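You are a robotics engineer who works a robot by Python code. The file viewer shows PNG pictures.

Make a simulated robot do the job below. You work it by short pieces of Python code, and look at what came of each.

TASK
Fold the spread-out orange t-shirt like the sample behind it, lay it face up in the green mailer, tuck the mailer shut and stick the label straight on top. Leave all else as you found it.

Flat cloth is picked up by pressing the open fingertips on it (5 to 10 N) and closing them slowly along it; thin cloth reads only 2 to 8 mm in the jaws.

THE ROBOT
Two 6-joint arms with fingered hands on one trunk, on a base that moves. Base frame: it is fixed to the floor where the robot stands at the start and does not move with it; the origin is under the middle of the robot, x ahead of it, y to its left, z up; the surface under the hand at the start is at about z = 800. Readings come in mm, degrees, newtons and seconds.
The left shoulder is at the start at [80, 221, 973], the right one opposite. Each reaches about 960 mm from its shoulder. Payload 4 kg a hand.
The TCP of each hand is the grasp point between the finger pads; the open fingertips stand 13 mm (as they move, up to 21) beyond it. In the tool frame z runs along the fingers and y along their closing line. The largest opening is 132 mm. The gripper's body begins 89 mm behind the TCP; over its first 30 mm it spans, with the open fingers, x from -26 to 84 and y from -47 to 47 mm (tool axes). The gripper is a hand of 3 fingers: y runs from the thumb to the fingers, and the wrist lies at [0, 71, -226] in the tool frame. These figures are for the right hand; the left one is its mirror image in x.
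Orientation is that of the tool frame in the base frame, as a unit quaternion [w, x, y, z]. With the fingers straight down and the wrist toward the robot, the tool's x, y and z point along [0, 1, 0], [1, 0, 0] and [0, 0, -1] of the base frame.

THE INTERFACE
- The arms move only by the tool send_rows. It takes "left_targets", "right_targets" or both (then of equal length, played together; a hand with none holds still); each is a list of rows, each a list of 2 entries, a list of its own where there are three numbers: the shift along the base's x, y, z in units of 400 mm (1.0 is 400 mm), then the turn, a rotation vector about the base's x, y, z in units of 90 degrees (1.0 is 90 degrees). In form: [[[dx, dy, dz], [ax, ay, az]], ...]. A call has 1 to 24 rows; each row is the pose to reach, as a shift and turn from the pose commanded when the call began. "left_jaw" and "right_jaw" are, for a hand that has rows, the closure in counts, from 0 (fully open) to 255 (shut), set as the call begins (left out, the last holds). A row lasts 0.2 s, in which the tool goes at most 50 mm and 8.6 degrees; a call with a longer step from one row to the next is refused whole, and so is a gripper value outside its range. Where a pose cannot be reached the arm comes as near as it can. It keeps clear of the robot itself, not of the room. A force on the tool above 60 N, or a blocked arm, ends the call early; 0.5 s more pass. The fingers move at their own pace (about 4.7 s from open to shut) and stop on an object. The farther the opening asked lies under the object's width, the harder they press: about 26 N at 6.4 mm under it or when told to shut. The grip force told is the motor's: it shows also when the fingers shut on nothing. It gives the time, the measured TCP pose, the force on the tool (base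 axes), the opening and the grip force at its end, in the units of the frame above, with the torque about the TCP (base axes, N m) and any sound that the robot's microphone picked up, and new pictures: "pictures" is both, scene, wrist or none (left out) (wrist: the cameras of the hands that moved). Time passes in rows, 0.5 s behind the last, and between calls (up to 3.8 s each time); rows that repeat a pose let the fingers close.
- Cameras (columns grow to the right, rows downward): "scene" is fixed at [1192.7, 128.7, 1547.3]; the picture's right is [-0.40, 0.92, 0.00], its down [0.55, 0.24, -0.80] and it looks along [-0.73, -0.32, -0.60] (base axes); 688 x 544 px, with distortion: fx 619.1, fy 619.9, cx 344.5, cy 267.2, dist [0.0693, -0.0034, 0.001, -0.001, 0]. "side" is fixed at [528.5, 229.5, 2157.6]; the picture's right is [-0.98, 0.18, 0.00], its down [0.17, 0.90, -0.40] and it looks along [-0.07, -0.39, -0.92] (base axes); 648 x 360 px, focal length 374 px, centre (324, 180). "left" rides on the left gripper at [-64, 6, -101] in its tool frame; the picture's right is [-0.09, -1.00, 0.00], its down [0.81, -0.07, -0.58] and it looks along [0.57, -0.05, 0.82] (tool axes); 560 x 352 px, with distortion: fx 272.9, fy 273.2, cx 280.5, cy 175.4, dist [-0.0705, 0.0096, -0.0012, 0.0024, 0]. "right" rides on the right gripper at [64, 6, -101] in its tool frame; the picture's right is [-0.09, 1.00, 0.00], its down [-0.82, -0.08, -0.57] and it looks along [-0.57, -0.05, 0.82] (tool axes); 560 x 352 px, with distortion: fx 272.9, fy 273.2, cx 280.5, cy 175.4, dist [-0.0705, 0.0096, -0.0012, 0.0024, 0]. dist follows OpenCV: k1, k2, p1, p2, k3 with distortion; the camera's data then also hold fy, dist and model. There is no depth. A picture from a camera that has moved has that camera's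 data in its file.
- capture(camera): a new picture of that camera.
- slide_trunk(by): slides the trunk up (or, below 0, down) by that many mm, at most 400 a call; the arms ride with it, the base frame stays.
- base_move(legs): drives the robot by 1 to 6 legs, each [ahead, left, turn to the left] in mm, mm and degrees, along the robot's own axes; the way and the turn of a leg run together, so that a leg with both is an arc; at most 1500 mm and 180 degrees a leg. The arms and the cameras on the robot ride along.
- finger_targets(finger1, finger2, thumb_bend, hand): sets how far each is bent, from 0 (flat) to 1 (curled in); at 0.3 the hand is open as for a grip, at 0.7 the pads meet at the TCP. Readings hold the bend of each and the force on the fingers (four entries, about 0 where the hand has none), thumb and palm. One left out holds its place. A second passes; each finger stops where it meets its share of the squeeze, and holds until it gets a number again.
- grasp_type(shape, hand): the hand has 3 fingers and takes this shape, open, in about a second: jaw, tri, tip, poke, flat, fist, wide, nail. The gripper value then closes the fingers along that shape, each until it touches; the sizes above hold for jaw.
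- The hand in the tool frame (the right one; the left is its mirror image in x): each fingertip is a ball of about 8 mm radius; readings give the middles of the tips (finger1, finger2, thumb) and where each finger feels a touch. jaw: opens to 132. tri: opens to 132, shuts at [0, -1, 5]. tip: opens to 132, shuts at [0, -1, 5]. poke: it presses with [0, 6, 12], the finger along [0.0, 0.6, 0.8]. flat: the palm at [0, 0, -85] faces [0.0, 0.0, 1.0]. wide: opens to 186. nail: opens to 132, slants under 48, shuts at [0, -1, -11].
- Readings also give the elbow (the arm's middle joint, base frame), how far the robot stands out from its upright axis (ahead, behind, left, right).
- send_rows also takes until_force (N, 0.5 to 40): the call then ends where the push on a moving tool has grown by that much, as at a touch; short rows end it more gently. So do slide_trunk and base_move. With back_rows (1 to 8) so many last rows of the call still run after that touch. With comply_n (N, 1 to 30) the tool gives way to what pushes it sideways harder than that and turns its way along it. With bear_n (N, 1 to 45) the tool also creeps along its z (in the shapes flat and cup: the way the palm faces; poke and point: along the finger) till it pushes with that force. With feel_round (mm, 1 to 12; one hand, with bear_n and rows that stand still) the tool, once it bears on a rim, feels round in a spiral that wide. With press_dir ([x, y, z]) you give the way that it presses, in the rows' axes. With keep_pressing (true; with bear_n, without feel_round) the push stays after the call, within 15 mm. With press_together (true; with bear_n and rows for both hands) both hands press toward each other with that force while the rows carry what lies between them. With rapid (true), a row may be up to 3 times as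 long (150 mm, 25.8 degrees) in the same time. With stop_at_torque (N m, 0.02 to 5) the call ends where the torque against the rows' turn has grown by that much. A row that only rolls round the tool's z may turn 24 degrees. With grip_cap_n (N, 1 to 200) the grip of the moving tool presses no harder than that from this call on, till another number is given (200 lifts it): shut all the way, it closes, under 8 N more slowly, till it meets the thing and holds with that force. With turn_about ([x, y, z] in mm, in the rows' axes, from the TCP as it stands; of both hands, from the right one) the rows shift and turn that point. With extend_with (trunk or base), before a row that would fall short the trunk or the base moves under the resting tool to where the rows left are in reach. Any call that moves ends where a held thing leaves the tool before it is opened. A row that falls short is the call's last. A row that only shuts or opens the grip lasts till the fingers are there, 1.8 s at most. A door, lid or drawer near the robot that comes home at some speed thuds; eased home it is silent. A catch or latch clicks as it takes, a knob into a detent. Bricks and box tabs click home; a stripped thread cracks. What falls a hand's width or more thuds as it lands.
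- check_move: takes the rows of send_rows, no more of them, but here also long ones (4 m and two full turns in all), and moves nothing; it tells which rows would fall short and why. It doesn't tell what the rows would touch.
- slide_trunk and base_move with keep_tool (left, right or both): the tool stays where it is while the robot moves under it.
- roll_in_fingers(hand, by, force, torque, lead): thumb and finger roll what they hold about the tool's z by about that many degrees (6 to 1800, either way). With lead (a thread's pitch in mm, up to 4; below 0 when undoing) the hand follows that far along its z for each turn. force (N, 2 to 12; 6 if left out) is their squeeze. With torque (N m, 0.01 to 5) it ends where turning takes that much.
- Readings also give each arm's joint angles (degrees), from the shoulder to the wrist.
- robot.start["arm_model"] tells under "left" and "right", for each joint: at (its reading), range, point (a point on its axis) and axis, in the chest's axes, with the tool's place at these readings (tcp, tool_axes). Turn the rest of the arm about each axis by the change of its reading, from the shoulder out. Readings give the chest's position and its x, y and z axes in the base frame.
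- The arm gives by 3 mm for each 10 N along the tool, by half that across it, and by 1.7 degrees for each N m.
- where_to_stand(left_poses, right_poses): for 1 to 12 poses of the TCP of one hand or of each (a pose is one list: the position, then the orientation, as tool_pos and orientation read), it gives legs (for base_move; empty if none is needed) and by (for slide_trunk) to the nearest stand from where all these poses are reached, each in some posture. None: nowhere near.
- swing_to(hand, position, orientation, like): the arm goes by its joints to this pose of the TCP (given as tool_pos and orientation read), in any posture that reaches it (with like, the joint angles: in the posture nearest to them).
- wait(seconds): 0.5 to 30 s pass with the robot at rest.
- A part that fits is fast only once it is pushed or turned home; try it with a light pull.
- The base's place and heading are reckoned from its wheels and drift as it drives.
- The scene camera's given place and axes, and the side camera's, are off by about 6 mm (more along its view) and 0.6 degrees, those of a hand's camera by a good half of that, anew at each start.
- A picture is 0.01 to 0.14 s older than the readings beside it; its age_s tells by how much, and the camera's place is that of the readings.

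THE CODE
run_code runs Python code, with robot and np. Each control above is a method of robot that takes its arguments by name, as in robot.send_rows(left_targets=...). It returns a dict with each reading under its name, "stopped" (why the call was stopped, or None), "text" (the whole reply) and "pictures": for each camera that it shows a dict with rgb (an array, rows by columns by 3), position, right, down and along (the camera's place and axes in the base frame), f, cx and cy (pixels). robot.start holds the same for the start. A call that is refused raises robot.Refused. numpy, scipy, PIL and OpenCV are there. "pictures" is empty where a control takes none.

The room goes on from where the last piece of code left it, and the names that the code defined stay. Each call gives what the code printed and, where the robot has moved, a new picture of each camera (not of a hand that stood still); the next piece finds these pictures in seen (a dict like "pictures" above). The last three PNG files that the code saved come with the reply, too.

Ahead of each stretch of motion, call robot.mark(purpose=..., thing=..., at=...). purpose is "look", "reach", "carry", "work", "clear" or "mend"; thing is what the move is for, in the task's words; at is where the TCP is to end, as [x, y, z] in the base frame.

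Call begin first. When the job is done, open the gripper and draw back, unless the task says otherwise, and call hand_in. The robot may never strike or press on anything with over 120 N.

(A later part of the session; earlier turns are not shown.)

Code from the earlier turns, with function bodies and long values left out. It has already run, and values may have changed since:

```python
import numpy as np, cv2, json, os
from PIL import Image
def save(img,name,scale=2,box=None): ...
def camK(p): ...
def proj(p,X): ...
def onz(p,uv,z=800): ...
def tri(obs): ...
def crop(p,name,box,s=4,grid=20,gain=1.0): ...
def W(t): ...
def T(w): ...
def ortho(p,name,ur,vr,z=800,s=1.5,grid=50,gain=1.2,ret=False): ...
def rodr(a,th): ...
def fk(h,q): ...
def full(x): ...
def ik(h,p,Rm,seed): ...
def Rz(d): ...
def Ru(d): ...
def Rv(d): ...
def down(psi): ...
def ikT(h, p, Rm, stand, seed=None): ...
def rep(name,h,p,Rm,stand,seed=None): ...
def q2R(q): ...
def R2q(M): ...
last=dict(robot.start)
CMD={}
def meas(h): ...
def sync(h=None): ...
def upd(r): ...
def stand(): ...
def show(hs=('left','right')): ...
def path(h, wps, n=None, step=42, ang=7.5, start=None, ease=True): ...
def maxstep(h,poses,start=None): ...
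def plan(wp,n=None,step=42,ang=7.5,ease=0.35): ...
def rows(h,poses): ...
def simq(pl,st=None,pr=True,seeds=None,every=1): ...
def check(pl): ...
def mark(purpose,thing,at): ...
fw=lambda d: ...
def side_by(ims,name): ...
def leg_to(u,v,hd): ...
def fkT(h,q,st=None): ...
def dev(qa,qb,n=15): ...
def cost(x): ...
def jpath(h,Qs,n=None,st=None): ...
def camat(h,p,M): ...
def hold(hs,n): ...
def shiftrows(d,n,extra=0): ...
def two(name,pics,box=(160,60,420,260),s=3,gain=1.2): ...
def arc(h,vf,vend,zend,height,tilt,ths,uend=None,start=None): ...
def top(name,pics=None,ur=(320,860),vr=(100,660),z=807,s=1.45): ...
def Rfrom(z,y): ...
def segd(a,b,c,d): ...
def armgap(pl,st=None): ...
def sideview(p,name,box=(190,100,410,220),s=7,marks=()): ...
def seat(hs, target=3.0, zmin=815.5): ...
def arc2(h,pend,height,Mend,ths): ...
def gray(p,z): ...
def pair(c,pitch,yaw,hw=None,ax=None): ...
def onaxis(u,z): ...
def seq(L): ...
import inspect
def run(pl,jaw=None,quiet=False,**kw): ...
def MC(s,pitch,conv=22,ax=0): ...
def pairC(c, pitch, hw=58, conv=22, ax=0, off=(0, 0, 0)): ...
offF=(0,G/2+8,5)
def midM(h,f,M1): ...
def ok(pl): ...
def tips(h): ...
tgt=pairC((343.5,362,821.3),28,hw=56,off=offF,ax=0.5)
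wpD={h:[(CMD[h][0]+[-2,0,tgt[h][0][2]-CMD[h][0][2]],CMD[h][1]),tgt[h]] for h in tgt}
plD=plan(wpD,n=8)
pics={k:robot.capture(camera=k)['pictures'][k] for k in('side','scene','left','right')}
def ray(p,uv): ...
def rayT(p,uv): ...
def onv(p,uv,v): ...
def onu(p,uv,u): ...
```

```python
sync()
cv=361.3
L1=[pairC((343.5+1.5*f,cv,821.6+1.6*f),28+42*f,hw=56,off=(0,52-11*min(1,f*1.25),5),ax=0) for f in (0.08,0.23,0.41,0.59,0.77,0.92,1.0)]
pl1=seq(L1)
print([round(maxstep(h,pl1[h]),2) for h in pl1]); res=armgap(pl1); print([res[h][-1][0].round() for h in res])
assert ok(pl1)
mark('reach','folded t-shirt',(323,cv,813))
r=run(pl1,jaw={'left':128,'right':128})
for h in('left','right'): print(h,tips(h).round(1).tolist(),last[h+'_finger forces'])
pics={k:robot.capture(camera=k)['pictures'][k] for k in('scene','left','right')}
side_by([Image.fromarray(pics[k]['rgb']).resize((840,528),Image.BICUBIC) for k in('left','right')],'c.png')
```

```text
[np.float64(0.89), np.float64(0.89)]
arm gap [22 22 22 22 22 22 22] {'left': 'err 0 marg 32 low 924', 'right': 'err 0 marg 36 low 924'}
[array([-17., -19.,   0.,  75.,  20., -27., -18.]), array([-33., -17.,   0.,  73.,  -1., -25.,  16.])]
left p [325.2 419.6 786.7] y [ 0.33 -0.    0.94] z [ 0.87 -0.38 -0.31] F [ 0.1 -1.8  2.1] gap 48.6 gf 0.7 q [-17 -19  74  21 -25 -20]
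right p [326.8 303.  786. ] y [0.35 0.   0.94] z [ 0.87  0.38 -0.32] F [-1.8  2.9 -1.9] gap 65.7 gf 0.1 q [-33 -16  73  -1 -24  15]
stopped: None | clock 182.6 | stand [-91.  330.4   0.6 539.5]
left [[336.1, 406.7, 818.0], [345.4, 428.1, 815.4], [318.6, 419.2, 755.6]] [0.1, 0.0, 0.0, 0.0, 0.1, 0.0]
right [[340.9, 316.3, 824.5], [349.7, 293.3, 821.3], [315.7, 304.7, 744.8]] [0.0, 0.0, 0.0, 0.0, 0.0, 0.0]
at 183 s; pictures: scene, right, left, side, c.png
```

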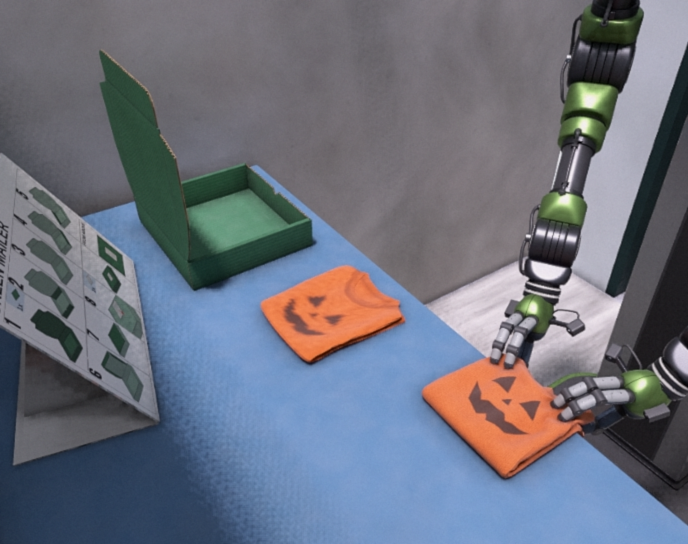

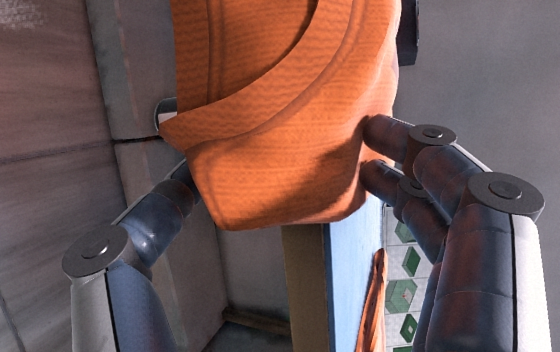

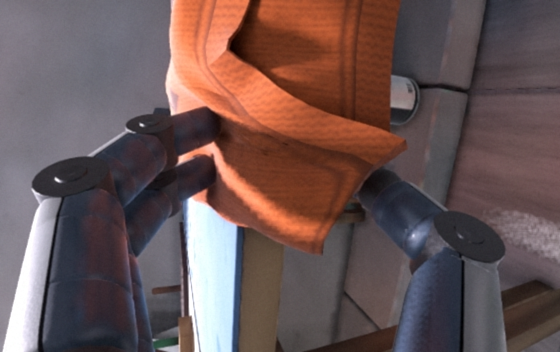

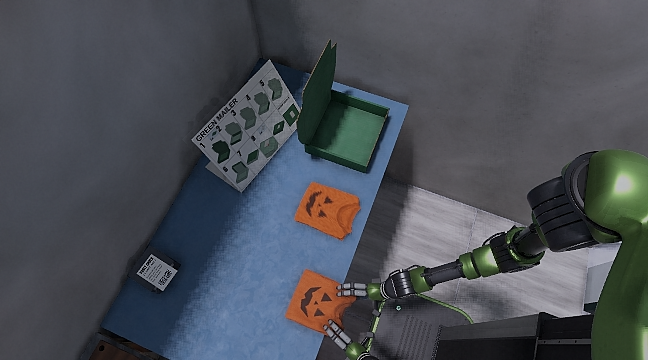

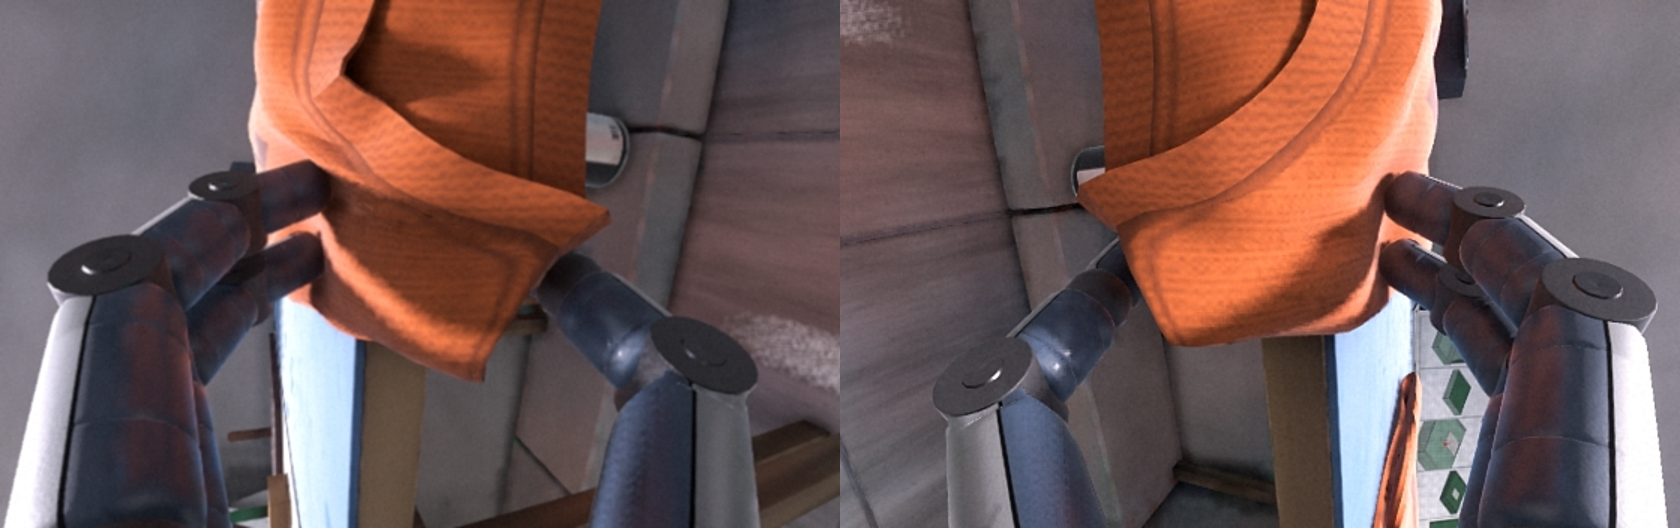

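```python
sync()
def at2(uL,zL,uR,zR,pitch=70):
    a=pairC((uL,cv,zL),pitch,hw=56,off=(0,0,4.5)); b=pairC((uR,cv,zR),pitch,hw=56,off=(0,0,4.5))
    return {'left':a['left'],'right':b['right']}
mark('work','folded t-shirt: grip all layers',(323,cv,815))
r=run(seq([at2(330,790,332,789),at2(331,796,334,794)]),quiet=True)
Z=[(331,801,334,798),(330,805,334,802),(329,808,333,805),(328,811,331.5,808),(327,812.5,330,810),(327,813,328.5,812),(327,813,327.5,813),(327,813,327,813),(327,813,327,813),(327,813,327,813),(327,813,327,813)]
r=run(seq([at2(*z) for z in Z]),jaw={'left':255,'right':255},grip_cap_n=10)
for h in('left','right'): print(h,tips(h).round(1).tolist(),last[h+'_finger forces'])
pics={k:robot.capture(camera=k)['pictures'][k] for k in('side','scene','left','right')}
crop(pics['scene'],'b.png',(380,280,688,524),4,0)
side_by([Image.fromarray(pics[k]['rgb']).resize((840,528),Image.BICUBIC) for k in('left','right')],'c.png')
```

```text
left p [324.1 418.7 813.3] y [ 0.35 -0.    0.94] z [ 0.87 -0.37 -0.33] F [ 1.2 -1.4 -1.1] gap 10.2 gf 9.7 q [-18 -22  83  16 -31 -13]
right p [323.3 304.  814.6] y [ 0.35 -0.    0.94] z [ 0.87  0.37 -0.32] F [-1.4  2.3 -1.6] gap 0.0 gf 0.1 q [-34 -20  81  -2 -30  17]
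stopped: None | clock 186.8 | stand [-90.7 330.4   0.6 539.5]
left [[327.3, 405.8, 823.7], [337.0, 428.2, 822.4], [322.8, 416.9, 802.9]] [0.1, 0.1, 0.0, 0.0, 0.0, 0.0]
right [[328.3, 318.2, 822.5], [337.4, 295.4, 820.4], [324.9, 306.0, 802.5]] [0.0, 0.1, 0.0, 0.1, 0.0, 0.0]
at 187 s; pictures: scene, right, left, side, b.png, c.png
```

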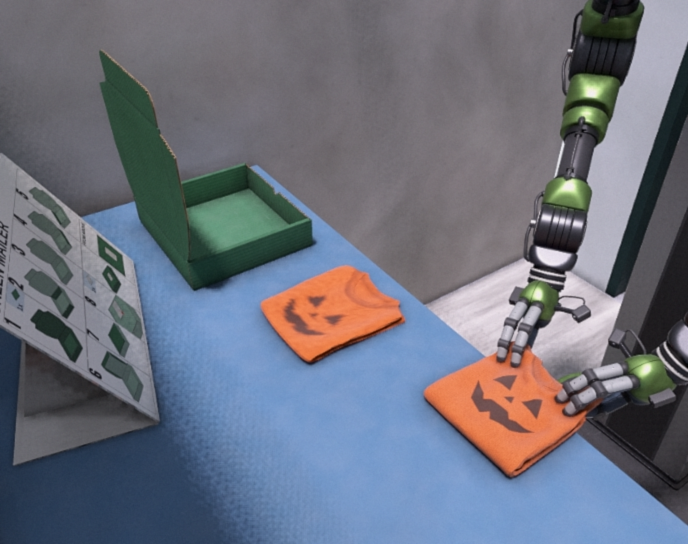

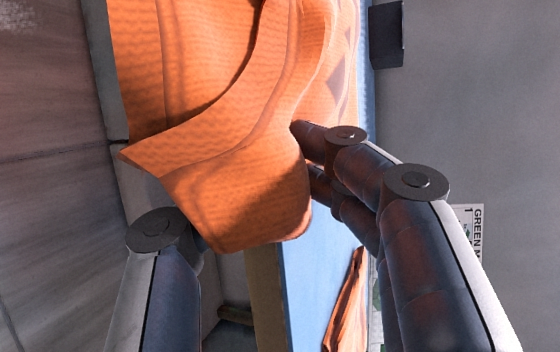

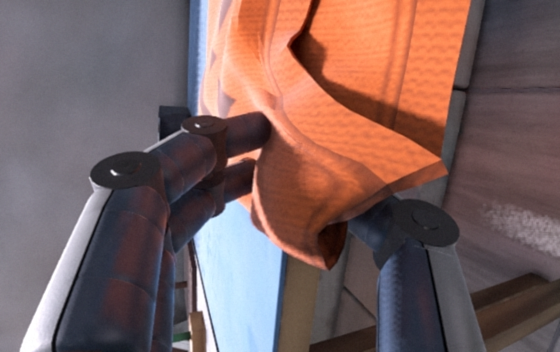

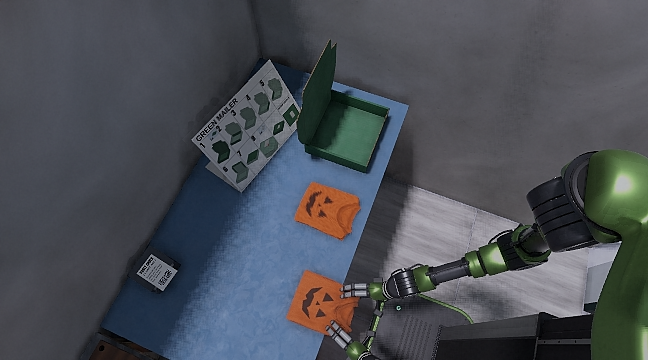

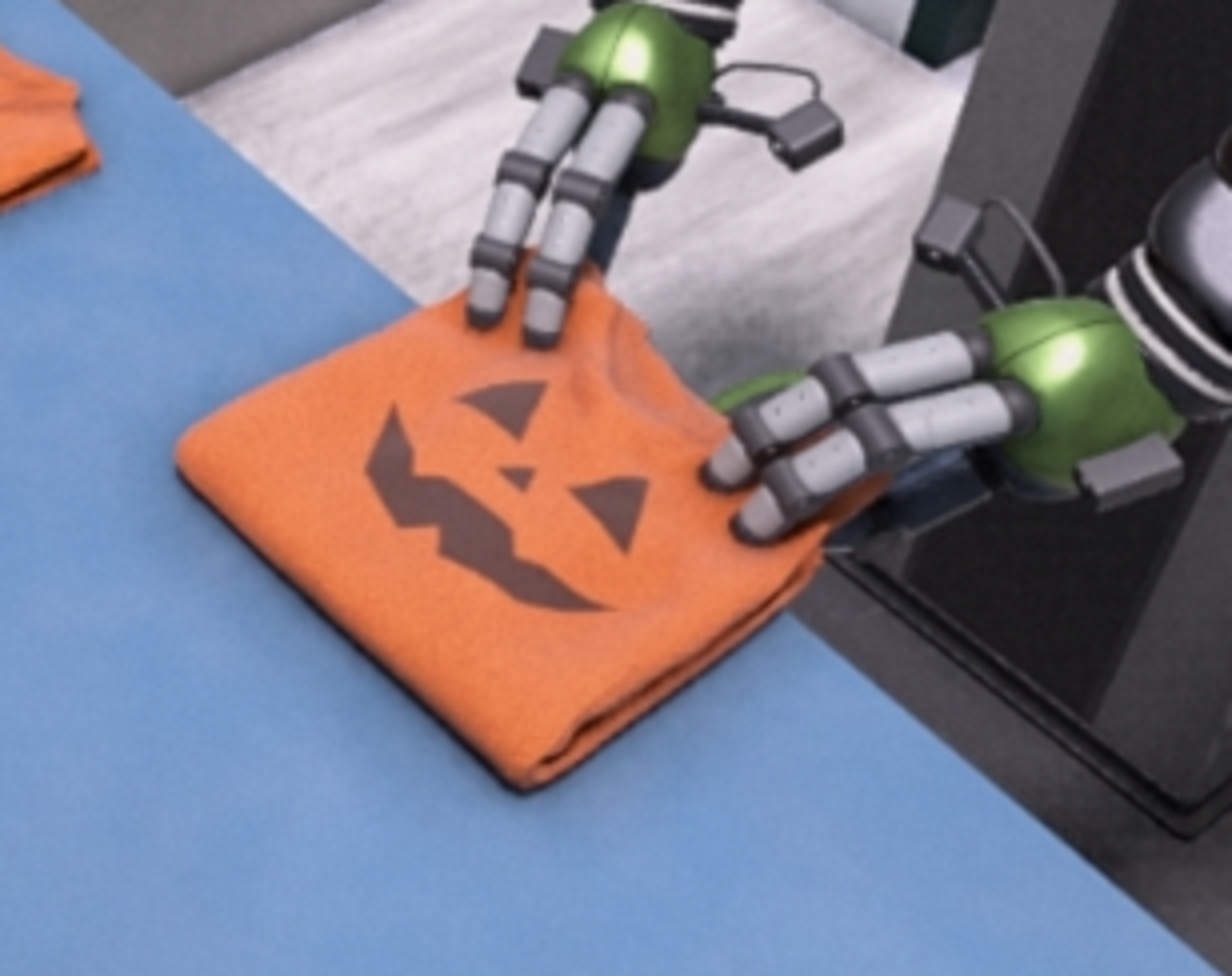

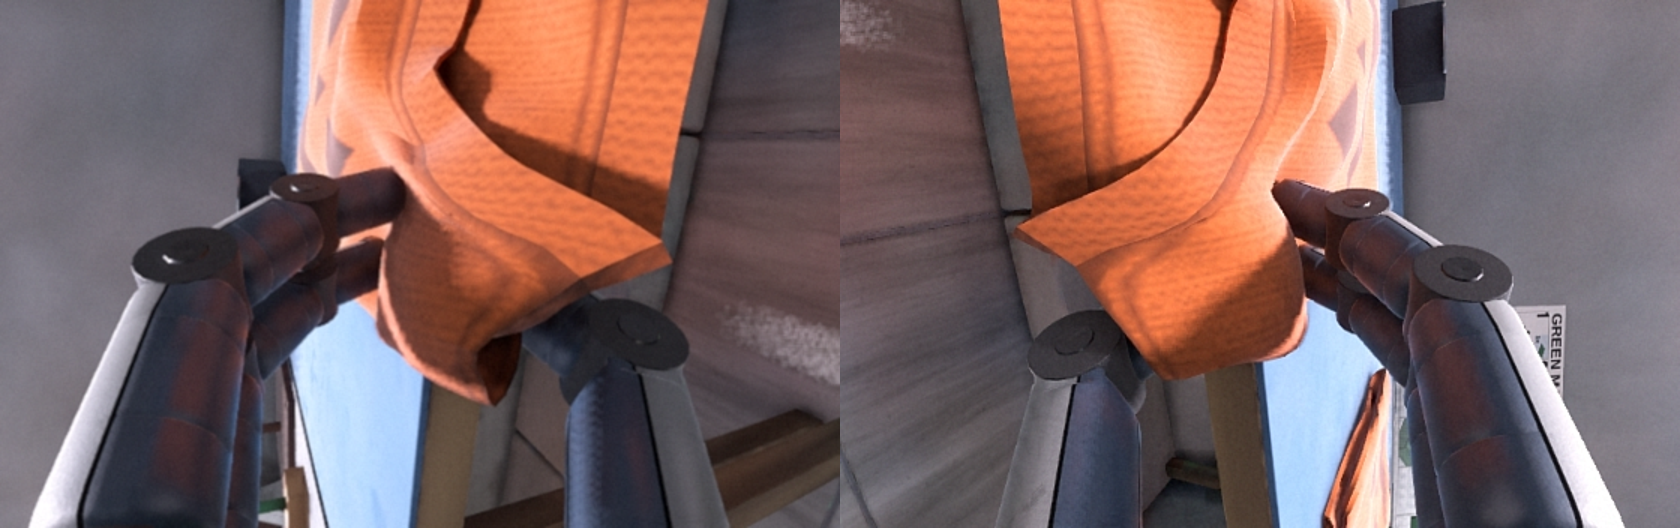

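```python
r=upd(robot.wait(seconds=0.5)); show()
for h in('left','right'): print(h,tips(h).round(1).tolist(),last[h+'_finger forces'],last[h+'_fingertips'],last[h+'_bend'])
```

```text
left p [324.1 418.7 813.3] y [ 0.35 -0.    0.94] z [ 0.87 -0.37 -0.33] F [ 1.3 -1.3 -0.8] gap 9.3 gf 10.5 q [-18 -22  83  16 -31 -13]
right p [323.4 304.1 814.7] y [ 0.35 -0.    0.94] z [ 0.87  0.37 -0.32] F [-1.1  2.5 -1.4] gap 0.0 gf 10.4 q [-34 -19  81  -2 -30  17]
stopped: None | clock 188.4 | stand [-90.7 330.4   0.6 539.5]
left [[327.7, 406.1, 823.7], [337.0, 428.2, 822.4], [322.8, 416.9, 802.9]] [0.1, 0.0, 0.1, 0.0, 0.1, 0.1] [[-11.8, 11.0, 4.4], [12.1, 13.0, 4.7], [-0.7, -10.2, 3.0]] [0.69, 0.67, 0.68]
right [[328.7, 317.9, 821.7], [337.5, 295.5, 820.5], [323.8, 306.5, 802.9]] [0.1, 0.0, 0.0, 0.0, 0.1, 0.1] [[11.9, 8.4, 7.5], [-12.2, 10.3, 7.2], [0.6, -10.9, 5.1]] [0.69, 0.68, 0.7]
at 188 s; pictures: scene, side
```

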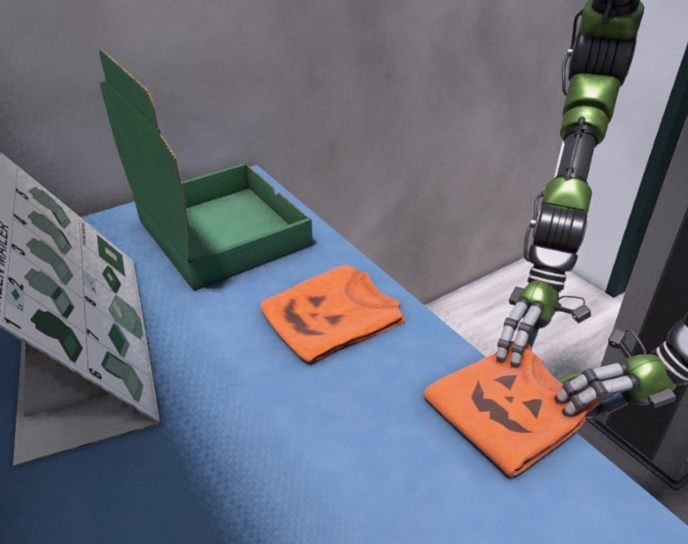

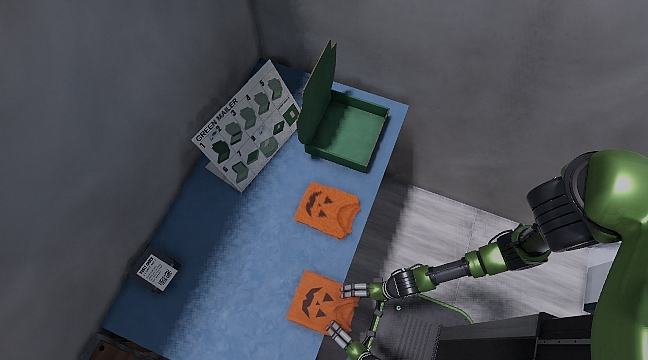

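```python
sync()
pc=lambda u,z,p,v=cv: pairC((u,v,z),p,hw=56,off=(0,0,4.5))
plL=plan(seq([pc(336,852,68),pc(366,905,62),pc(412,955,55),pc(440,1005,50)]),n=9)
armgap(plL); assert ok(plL)
mark('carry','folded t-shirt',(440,cv,1005))
r=run(plL)
pics={k:robot.capture(camera=k)['pictures'][k] for k in('side','scene','left','right')}
crop(pics['scene'],'b.png',(380,240,688,524),4,0)
side_by([Image.fromarray(pics[k]['rgb']).resize((840,528),Image.BICUBIC) for k in('left','right')],'c.png')
```

```text
arm gap [20 21 21 21 21 21 21 21 21] {'left': 'err 0 marg 19 low 973', 'right': 'err 0 marg 21 low 973'}
left p [ 436.5  419.1 1007.9] y [0.64 0.01 0.77] z [ 0.71 -0.38 -0.59] F [ 0.2 -1.5 -1.7] gap 8.4 gf 9.7 q [ -9  -6 112  16 -95  -4]
right p [ 436.5  303.5 1007.4] y [0.64 0.   0.77] z [ 0.71  0.37 -0.59] F [-1.5  2.5 -2.4] gap 0.0 gf 9.5 q [-18  -5 111  13 -93   5]
stopped: None | clock 194.8 | stand [-89.5 330.5   0.6 539.4]
at 195 s; pictures: scene, right, left, side, b.png, c.png
```

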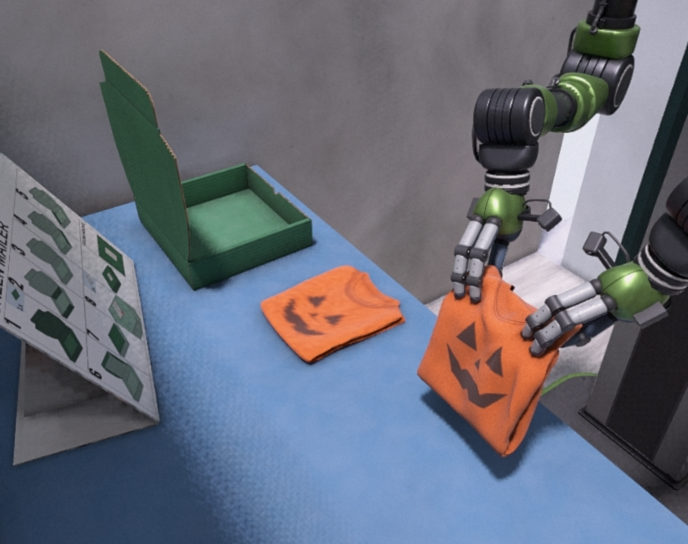

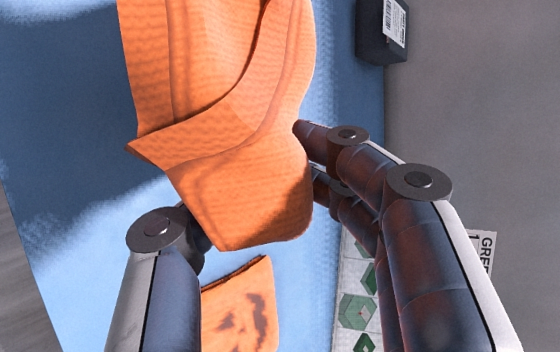

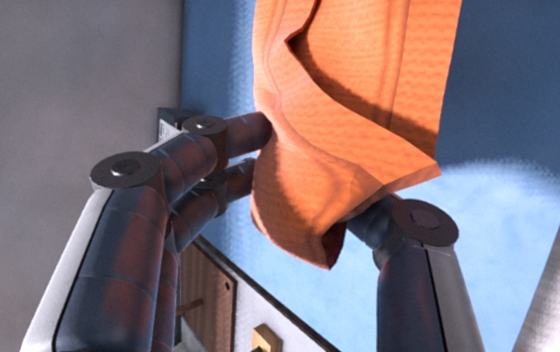

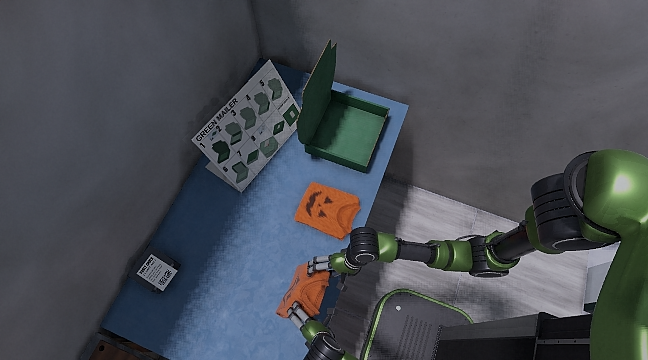

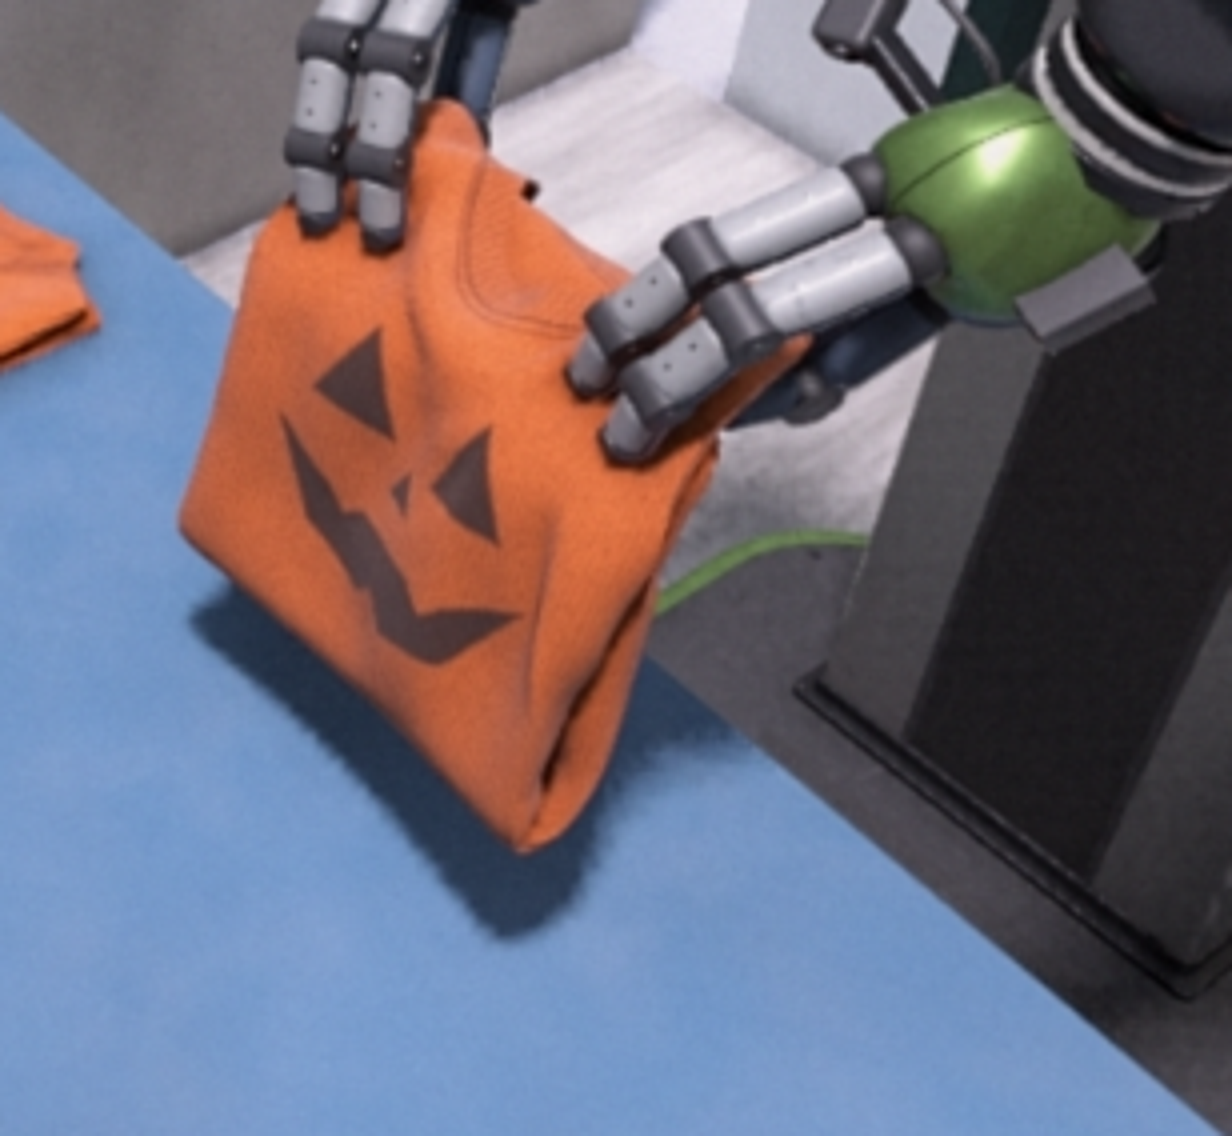

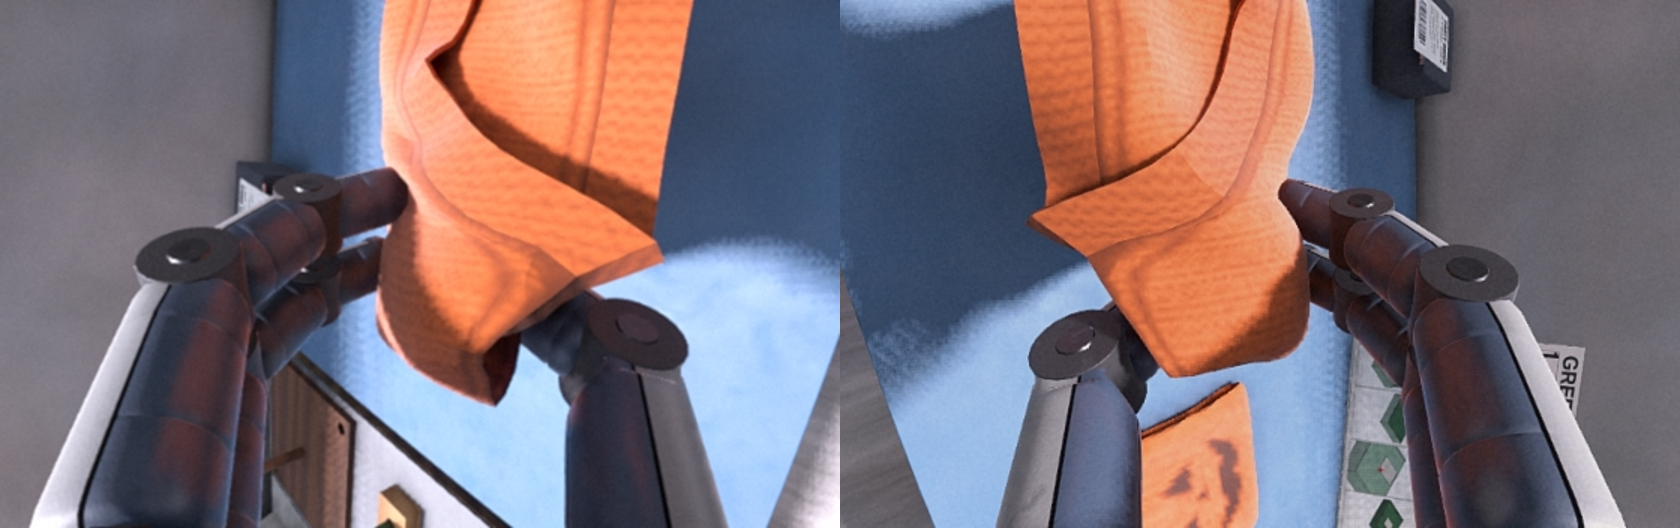

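```python
print('fold corners',onv(pics['scene'],(511.3,452),450).round(),onv(pics['scene'],(425,372),276).round())
mark('carry','folded t-shirt',(500,-164,1062))
r=upd(robot.slide_trunk(by=55)); sync()
lg=leg_to(-25,-195,0); print(lg)
r=upd(robot.base_move(legs=[lg])); sync(); show(); print([l for l in r['text'].split('\n') if 'stands' in l or 'bump' in l])
pics={k:robot.capture(camera=k)['pictures'][k] for k in('side','scene','left','right')}
top('a.png',pics,ur=(330,730),vr=(-520,-60),z=866,s=1.65)
crop(pics['scene'],'b.png',(60,0,420,320),3.5,0)
side_by([Image.fromarray(pics[k]['rgb']).resize((840,528),Image.BICUBIC) for k in('left','right')],'c.png')
```

```text
fold corners [480. 450. 868.] [475. 276. 861.]
[61.8169224592755, -525.7846778530978, -0.5989546105904848]
left p [ 502.4 -112.4 1062.8] y [0.64 0.   0.77] z [ 0.71 -0.38 -0.59] F [ 0.6 -1.3 -1.3] gap 8.4 gf 10.0 q [ -9  -6 112  16 -95  -5]
right p [ 500.6 -227.6 1061.9] y [ 0.64 -0.    0.77] z [ 0.72  0.37 -0.59] F [-0.9  2.4 -1.4] gap 0.0 gf 10.2 q [-18  -4 110  13 -93   4]
stopped: None | clock 200.3 | stand [-2.940e+01 -1.975e+02  2.000e-01  5.944e+02]
['stands out: [560.0, 290.0, 300.0, 310.0]']
at 200 s; pictures: scene, right, left, side, a.png, b.png, c.png
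```

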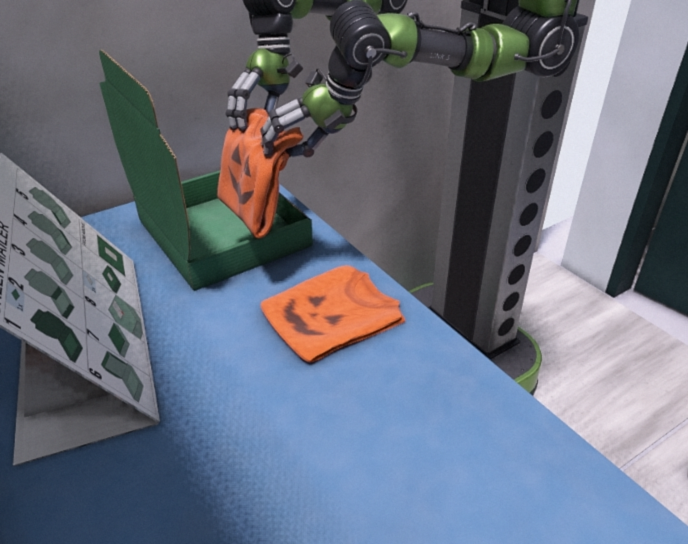

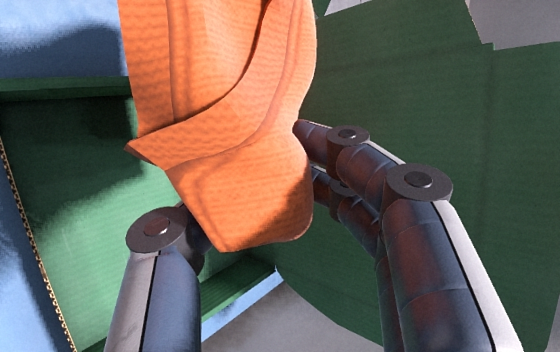

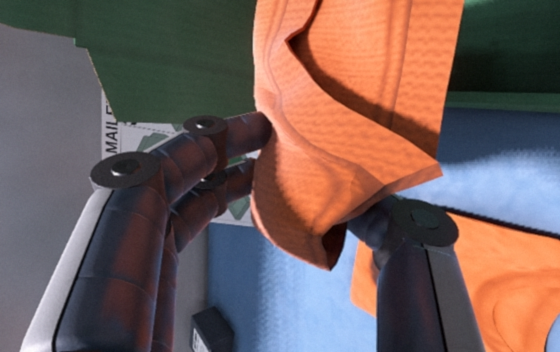

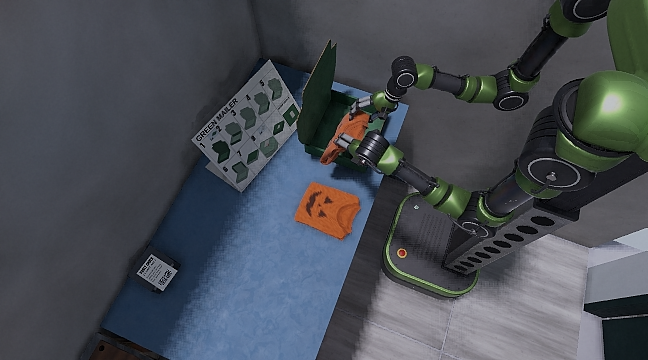

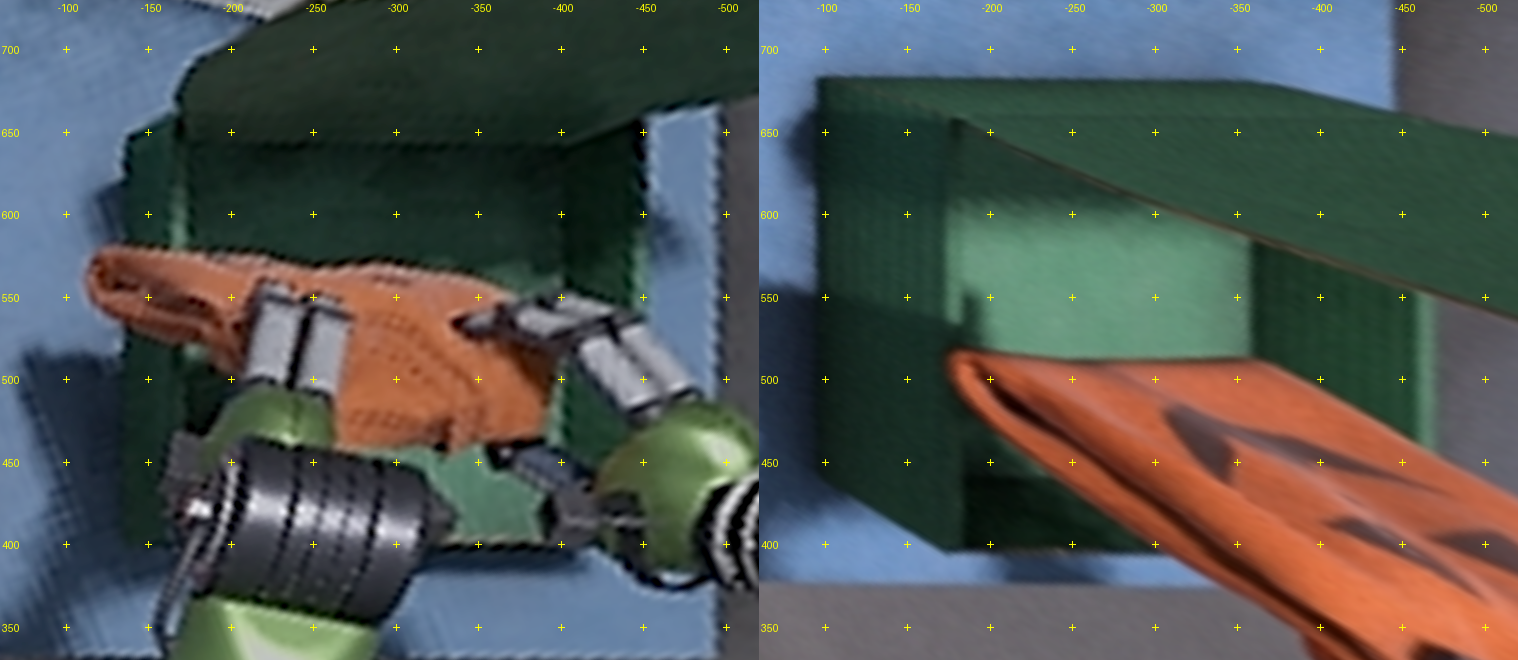

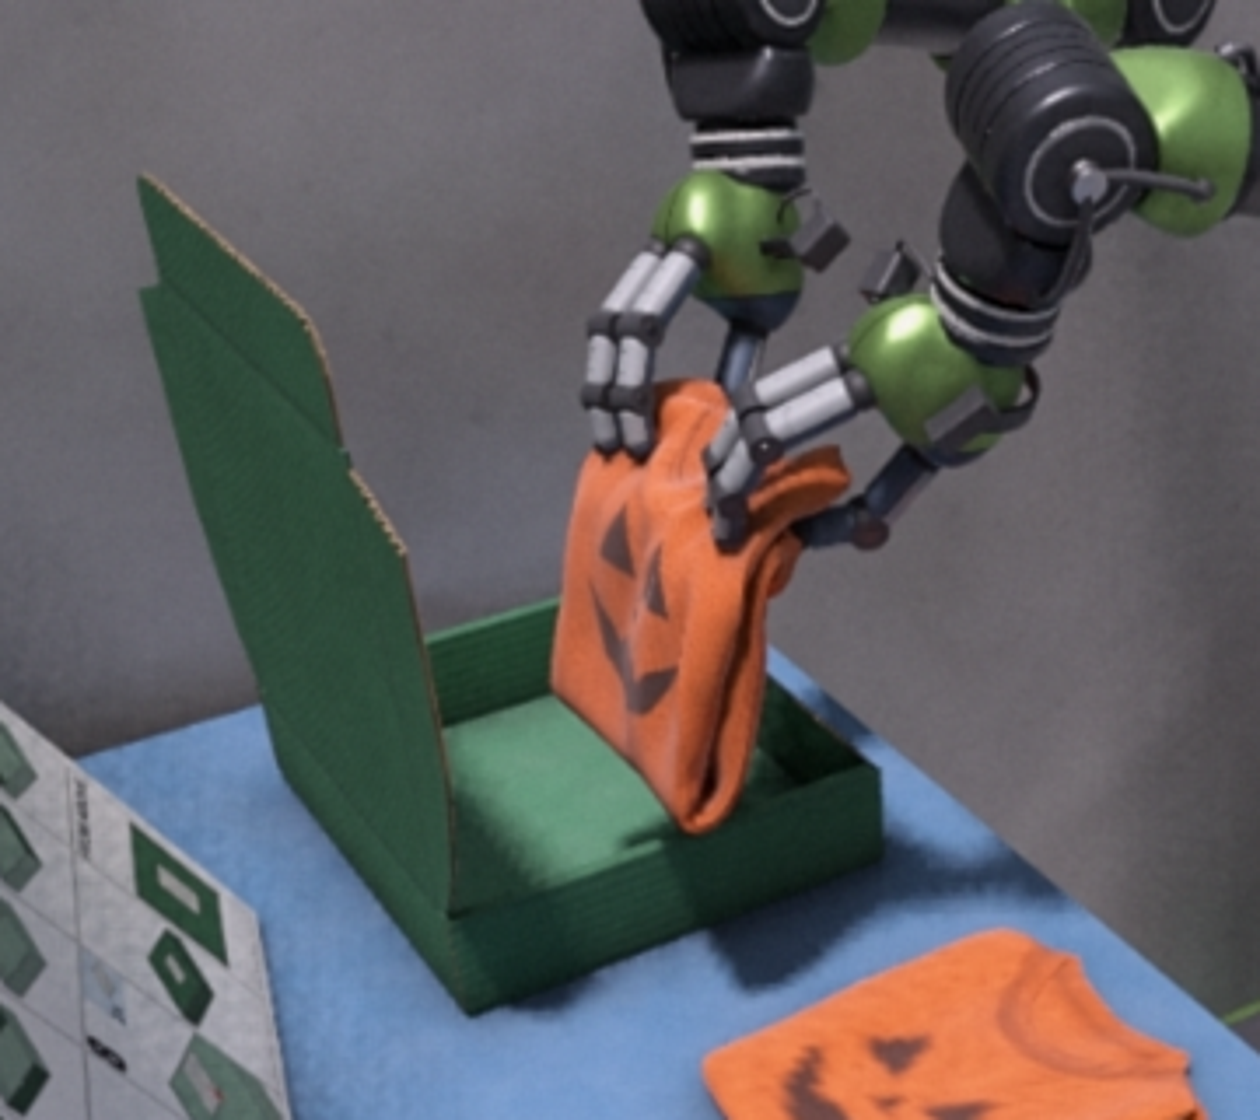

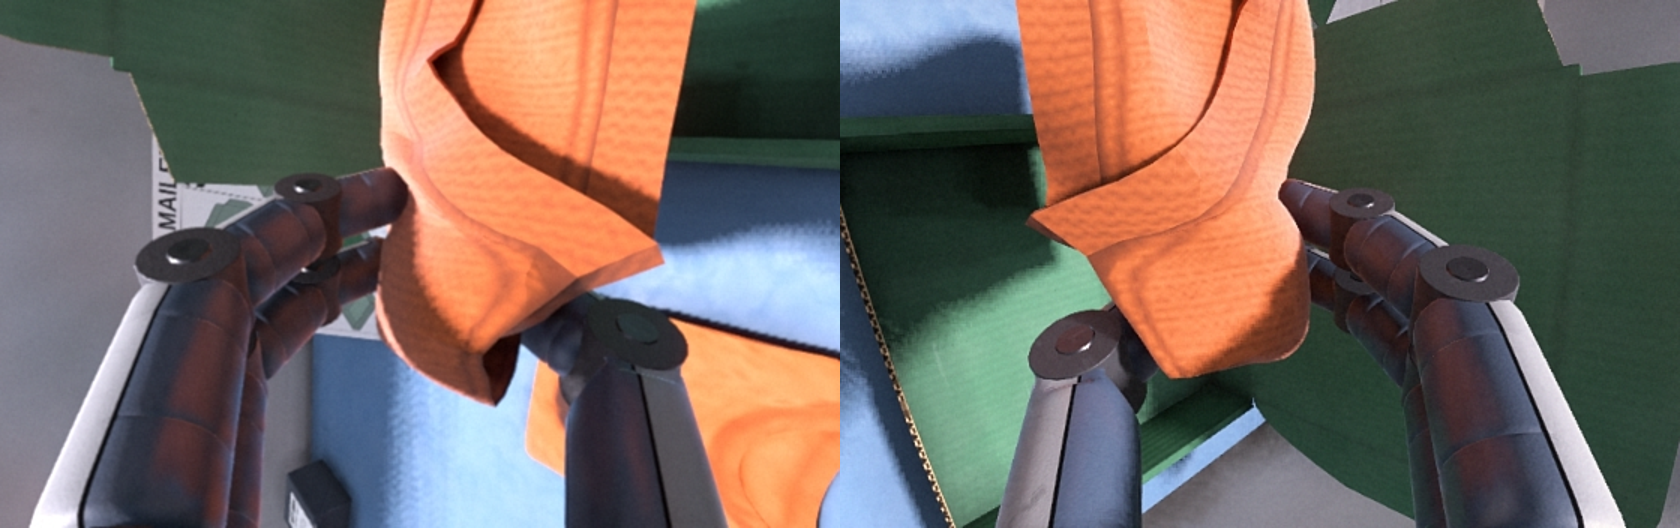

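```python
PB=pics
side_by([ortho(pics[k],None,(380,700),(-480,-130),865,2.2,20,1.6,True) for k in('left','right')],'a.png')
crop(pics['right'],'b.png',(0,0,560,352),2.7,20,1.7)
crop(pics['left'],'c.png',(0,0,560,352),2.7,20,1.7)
```

```text
at 200 s; pictures: a.png, b.png, c.png
```

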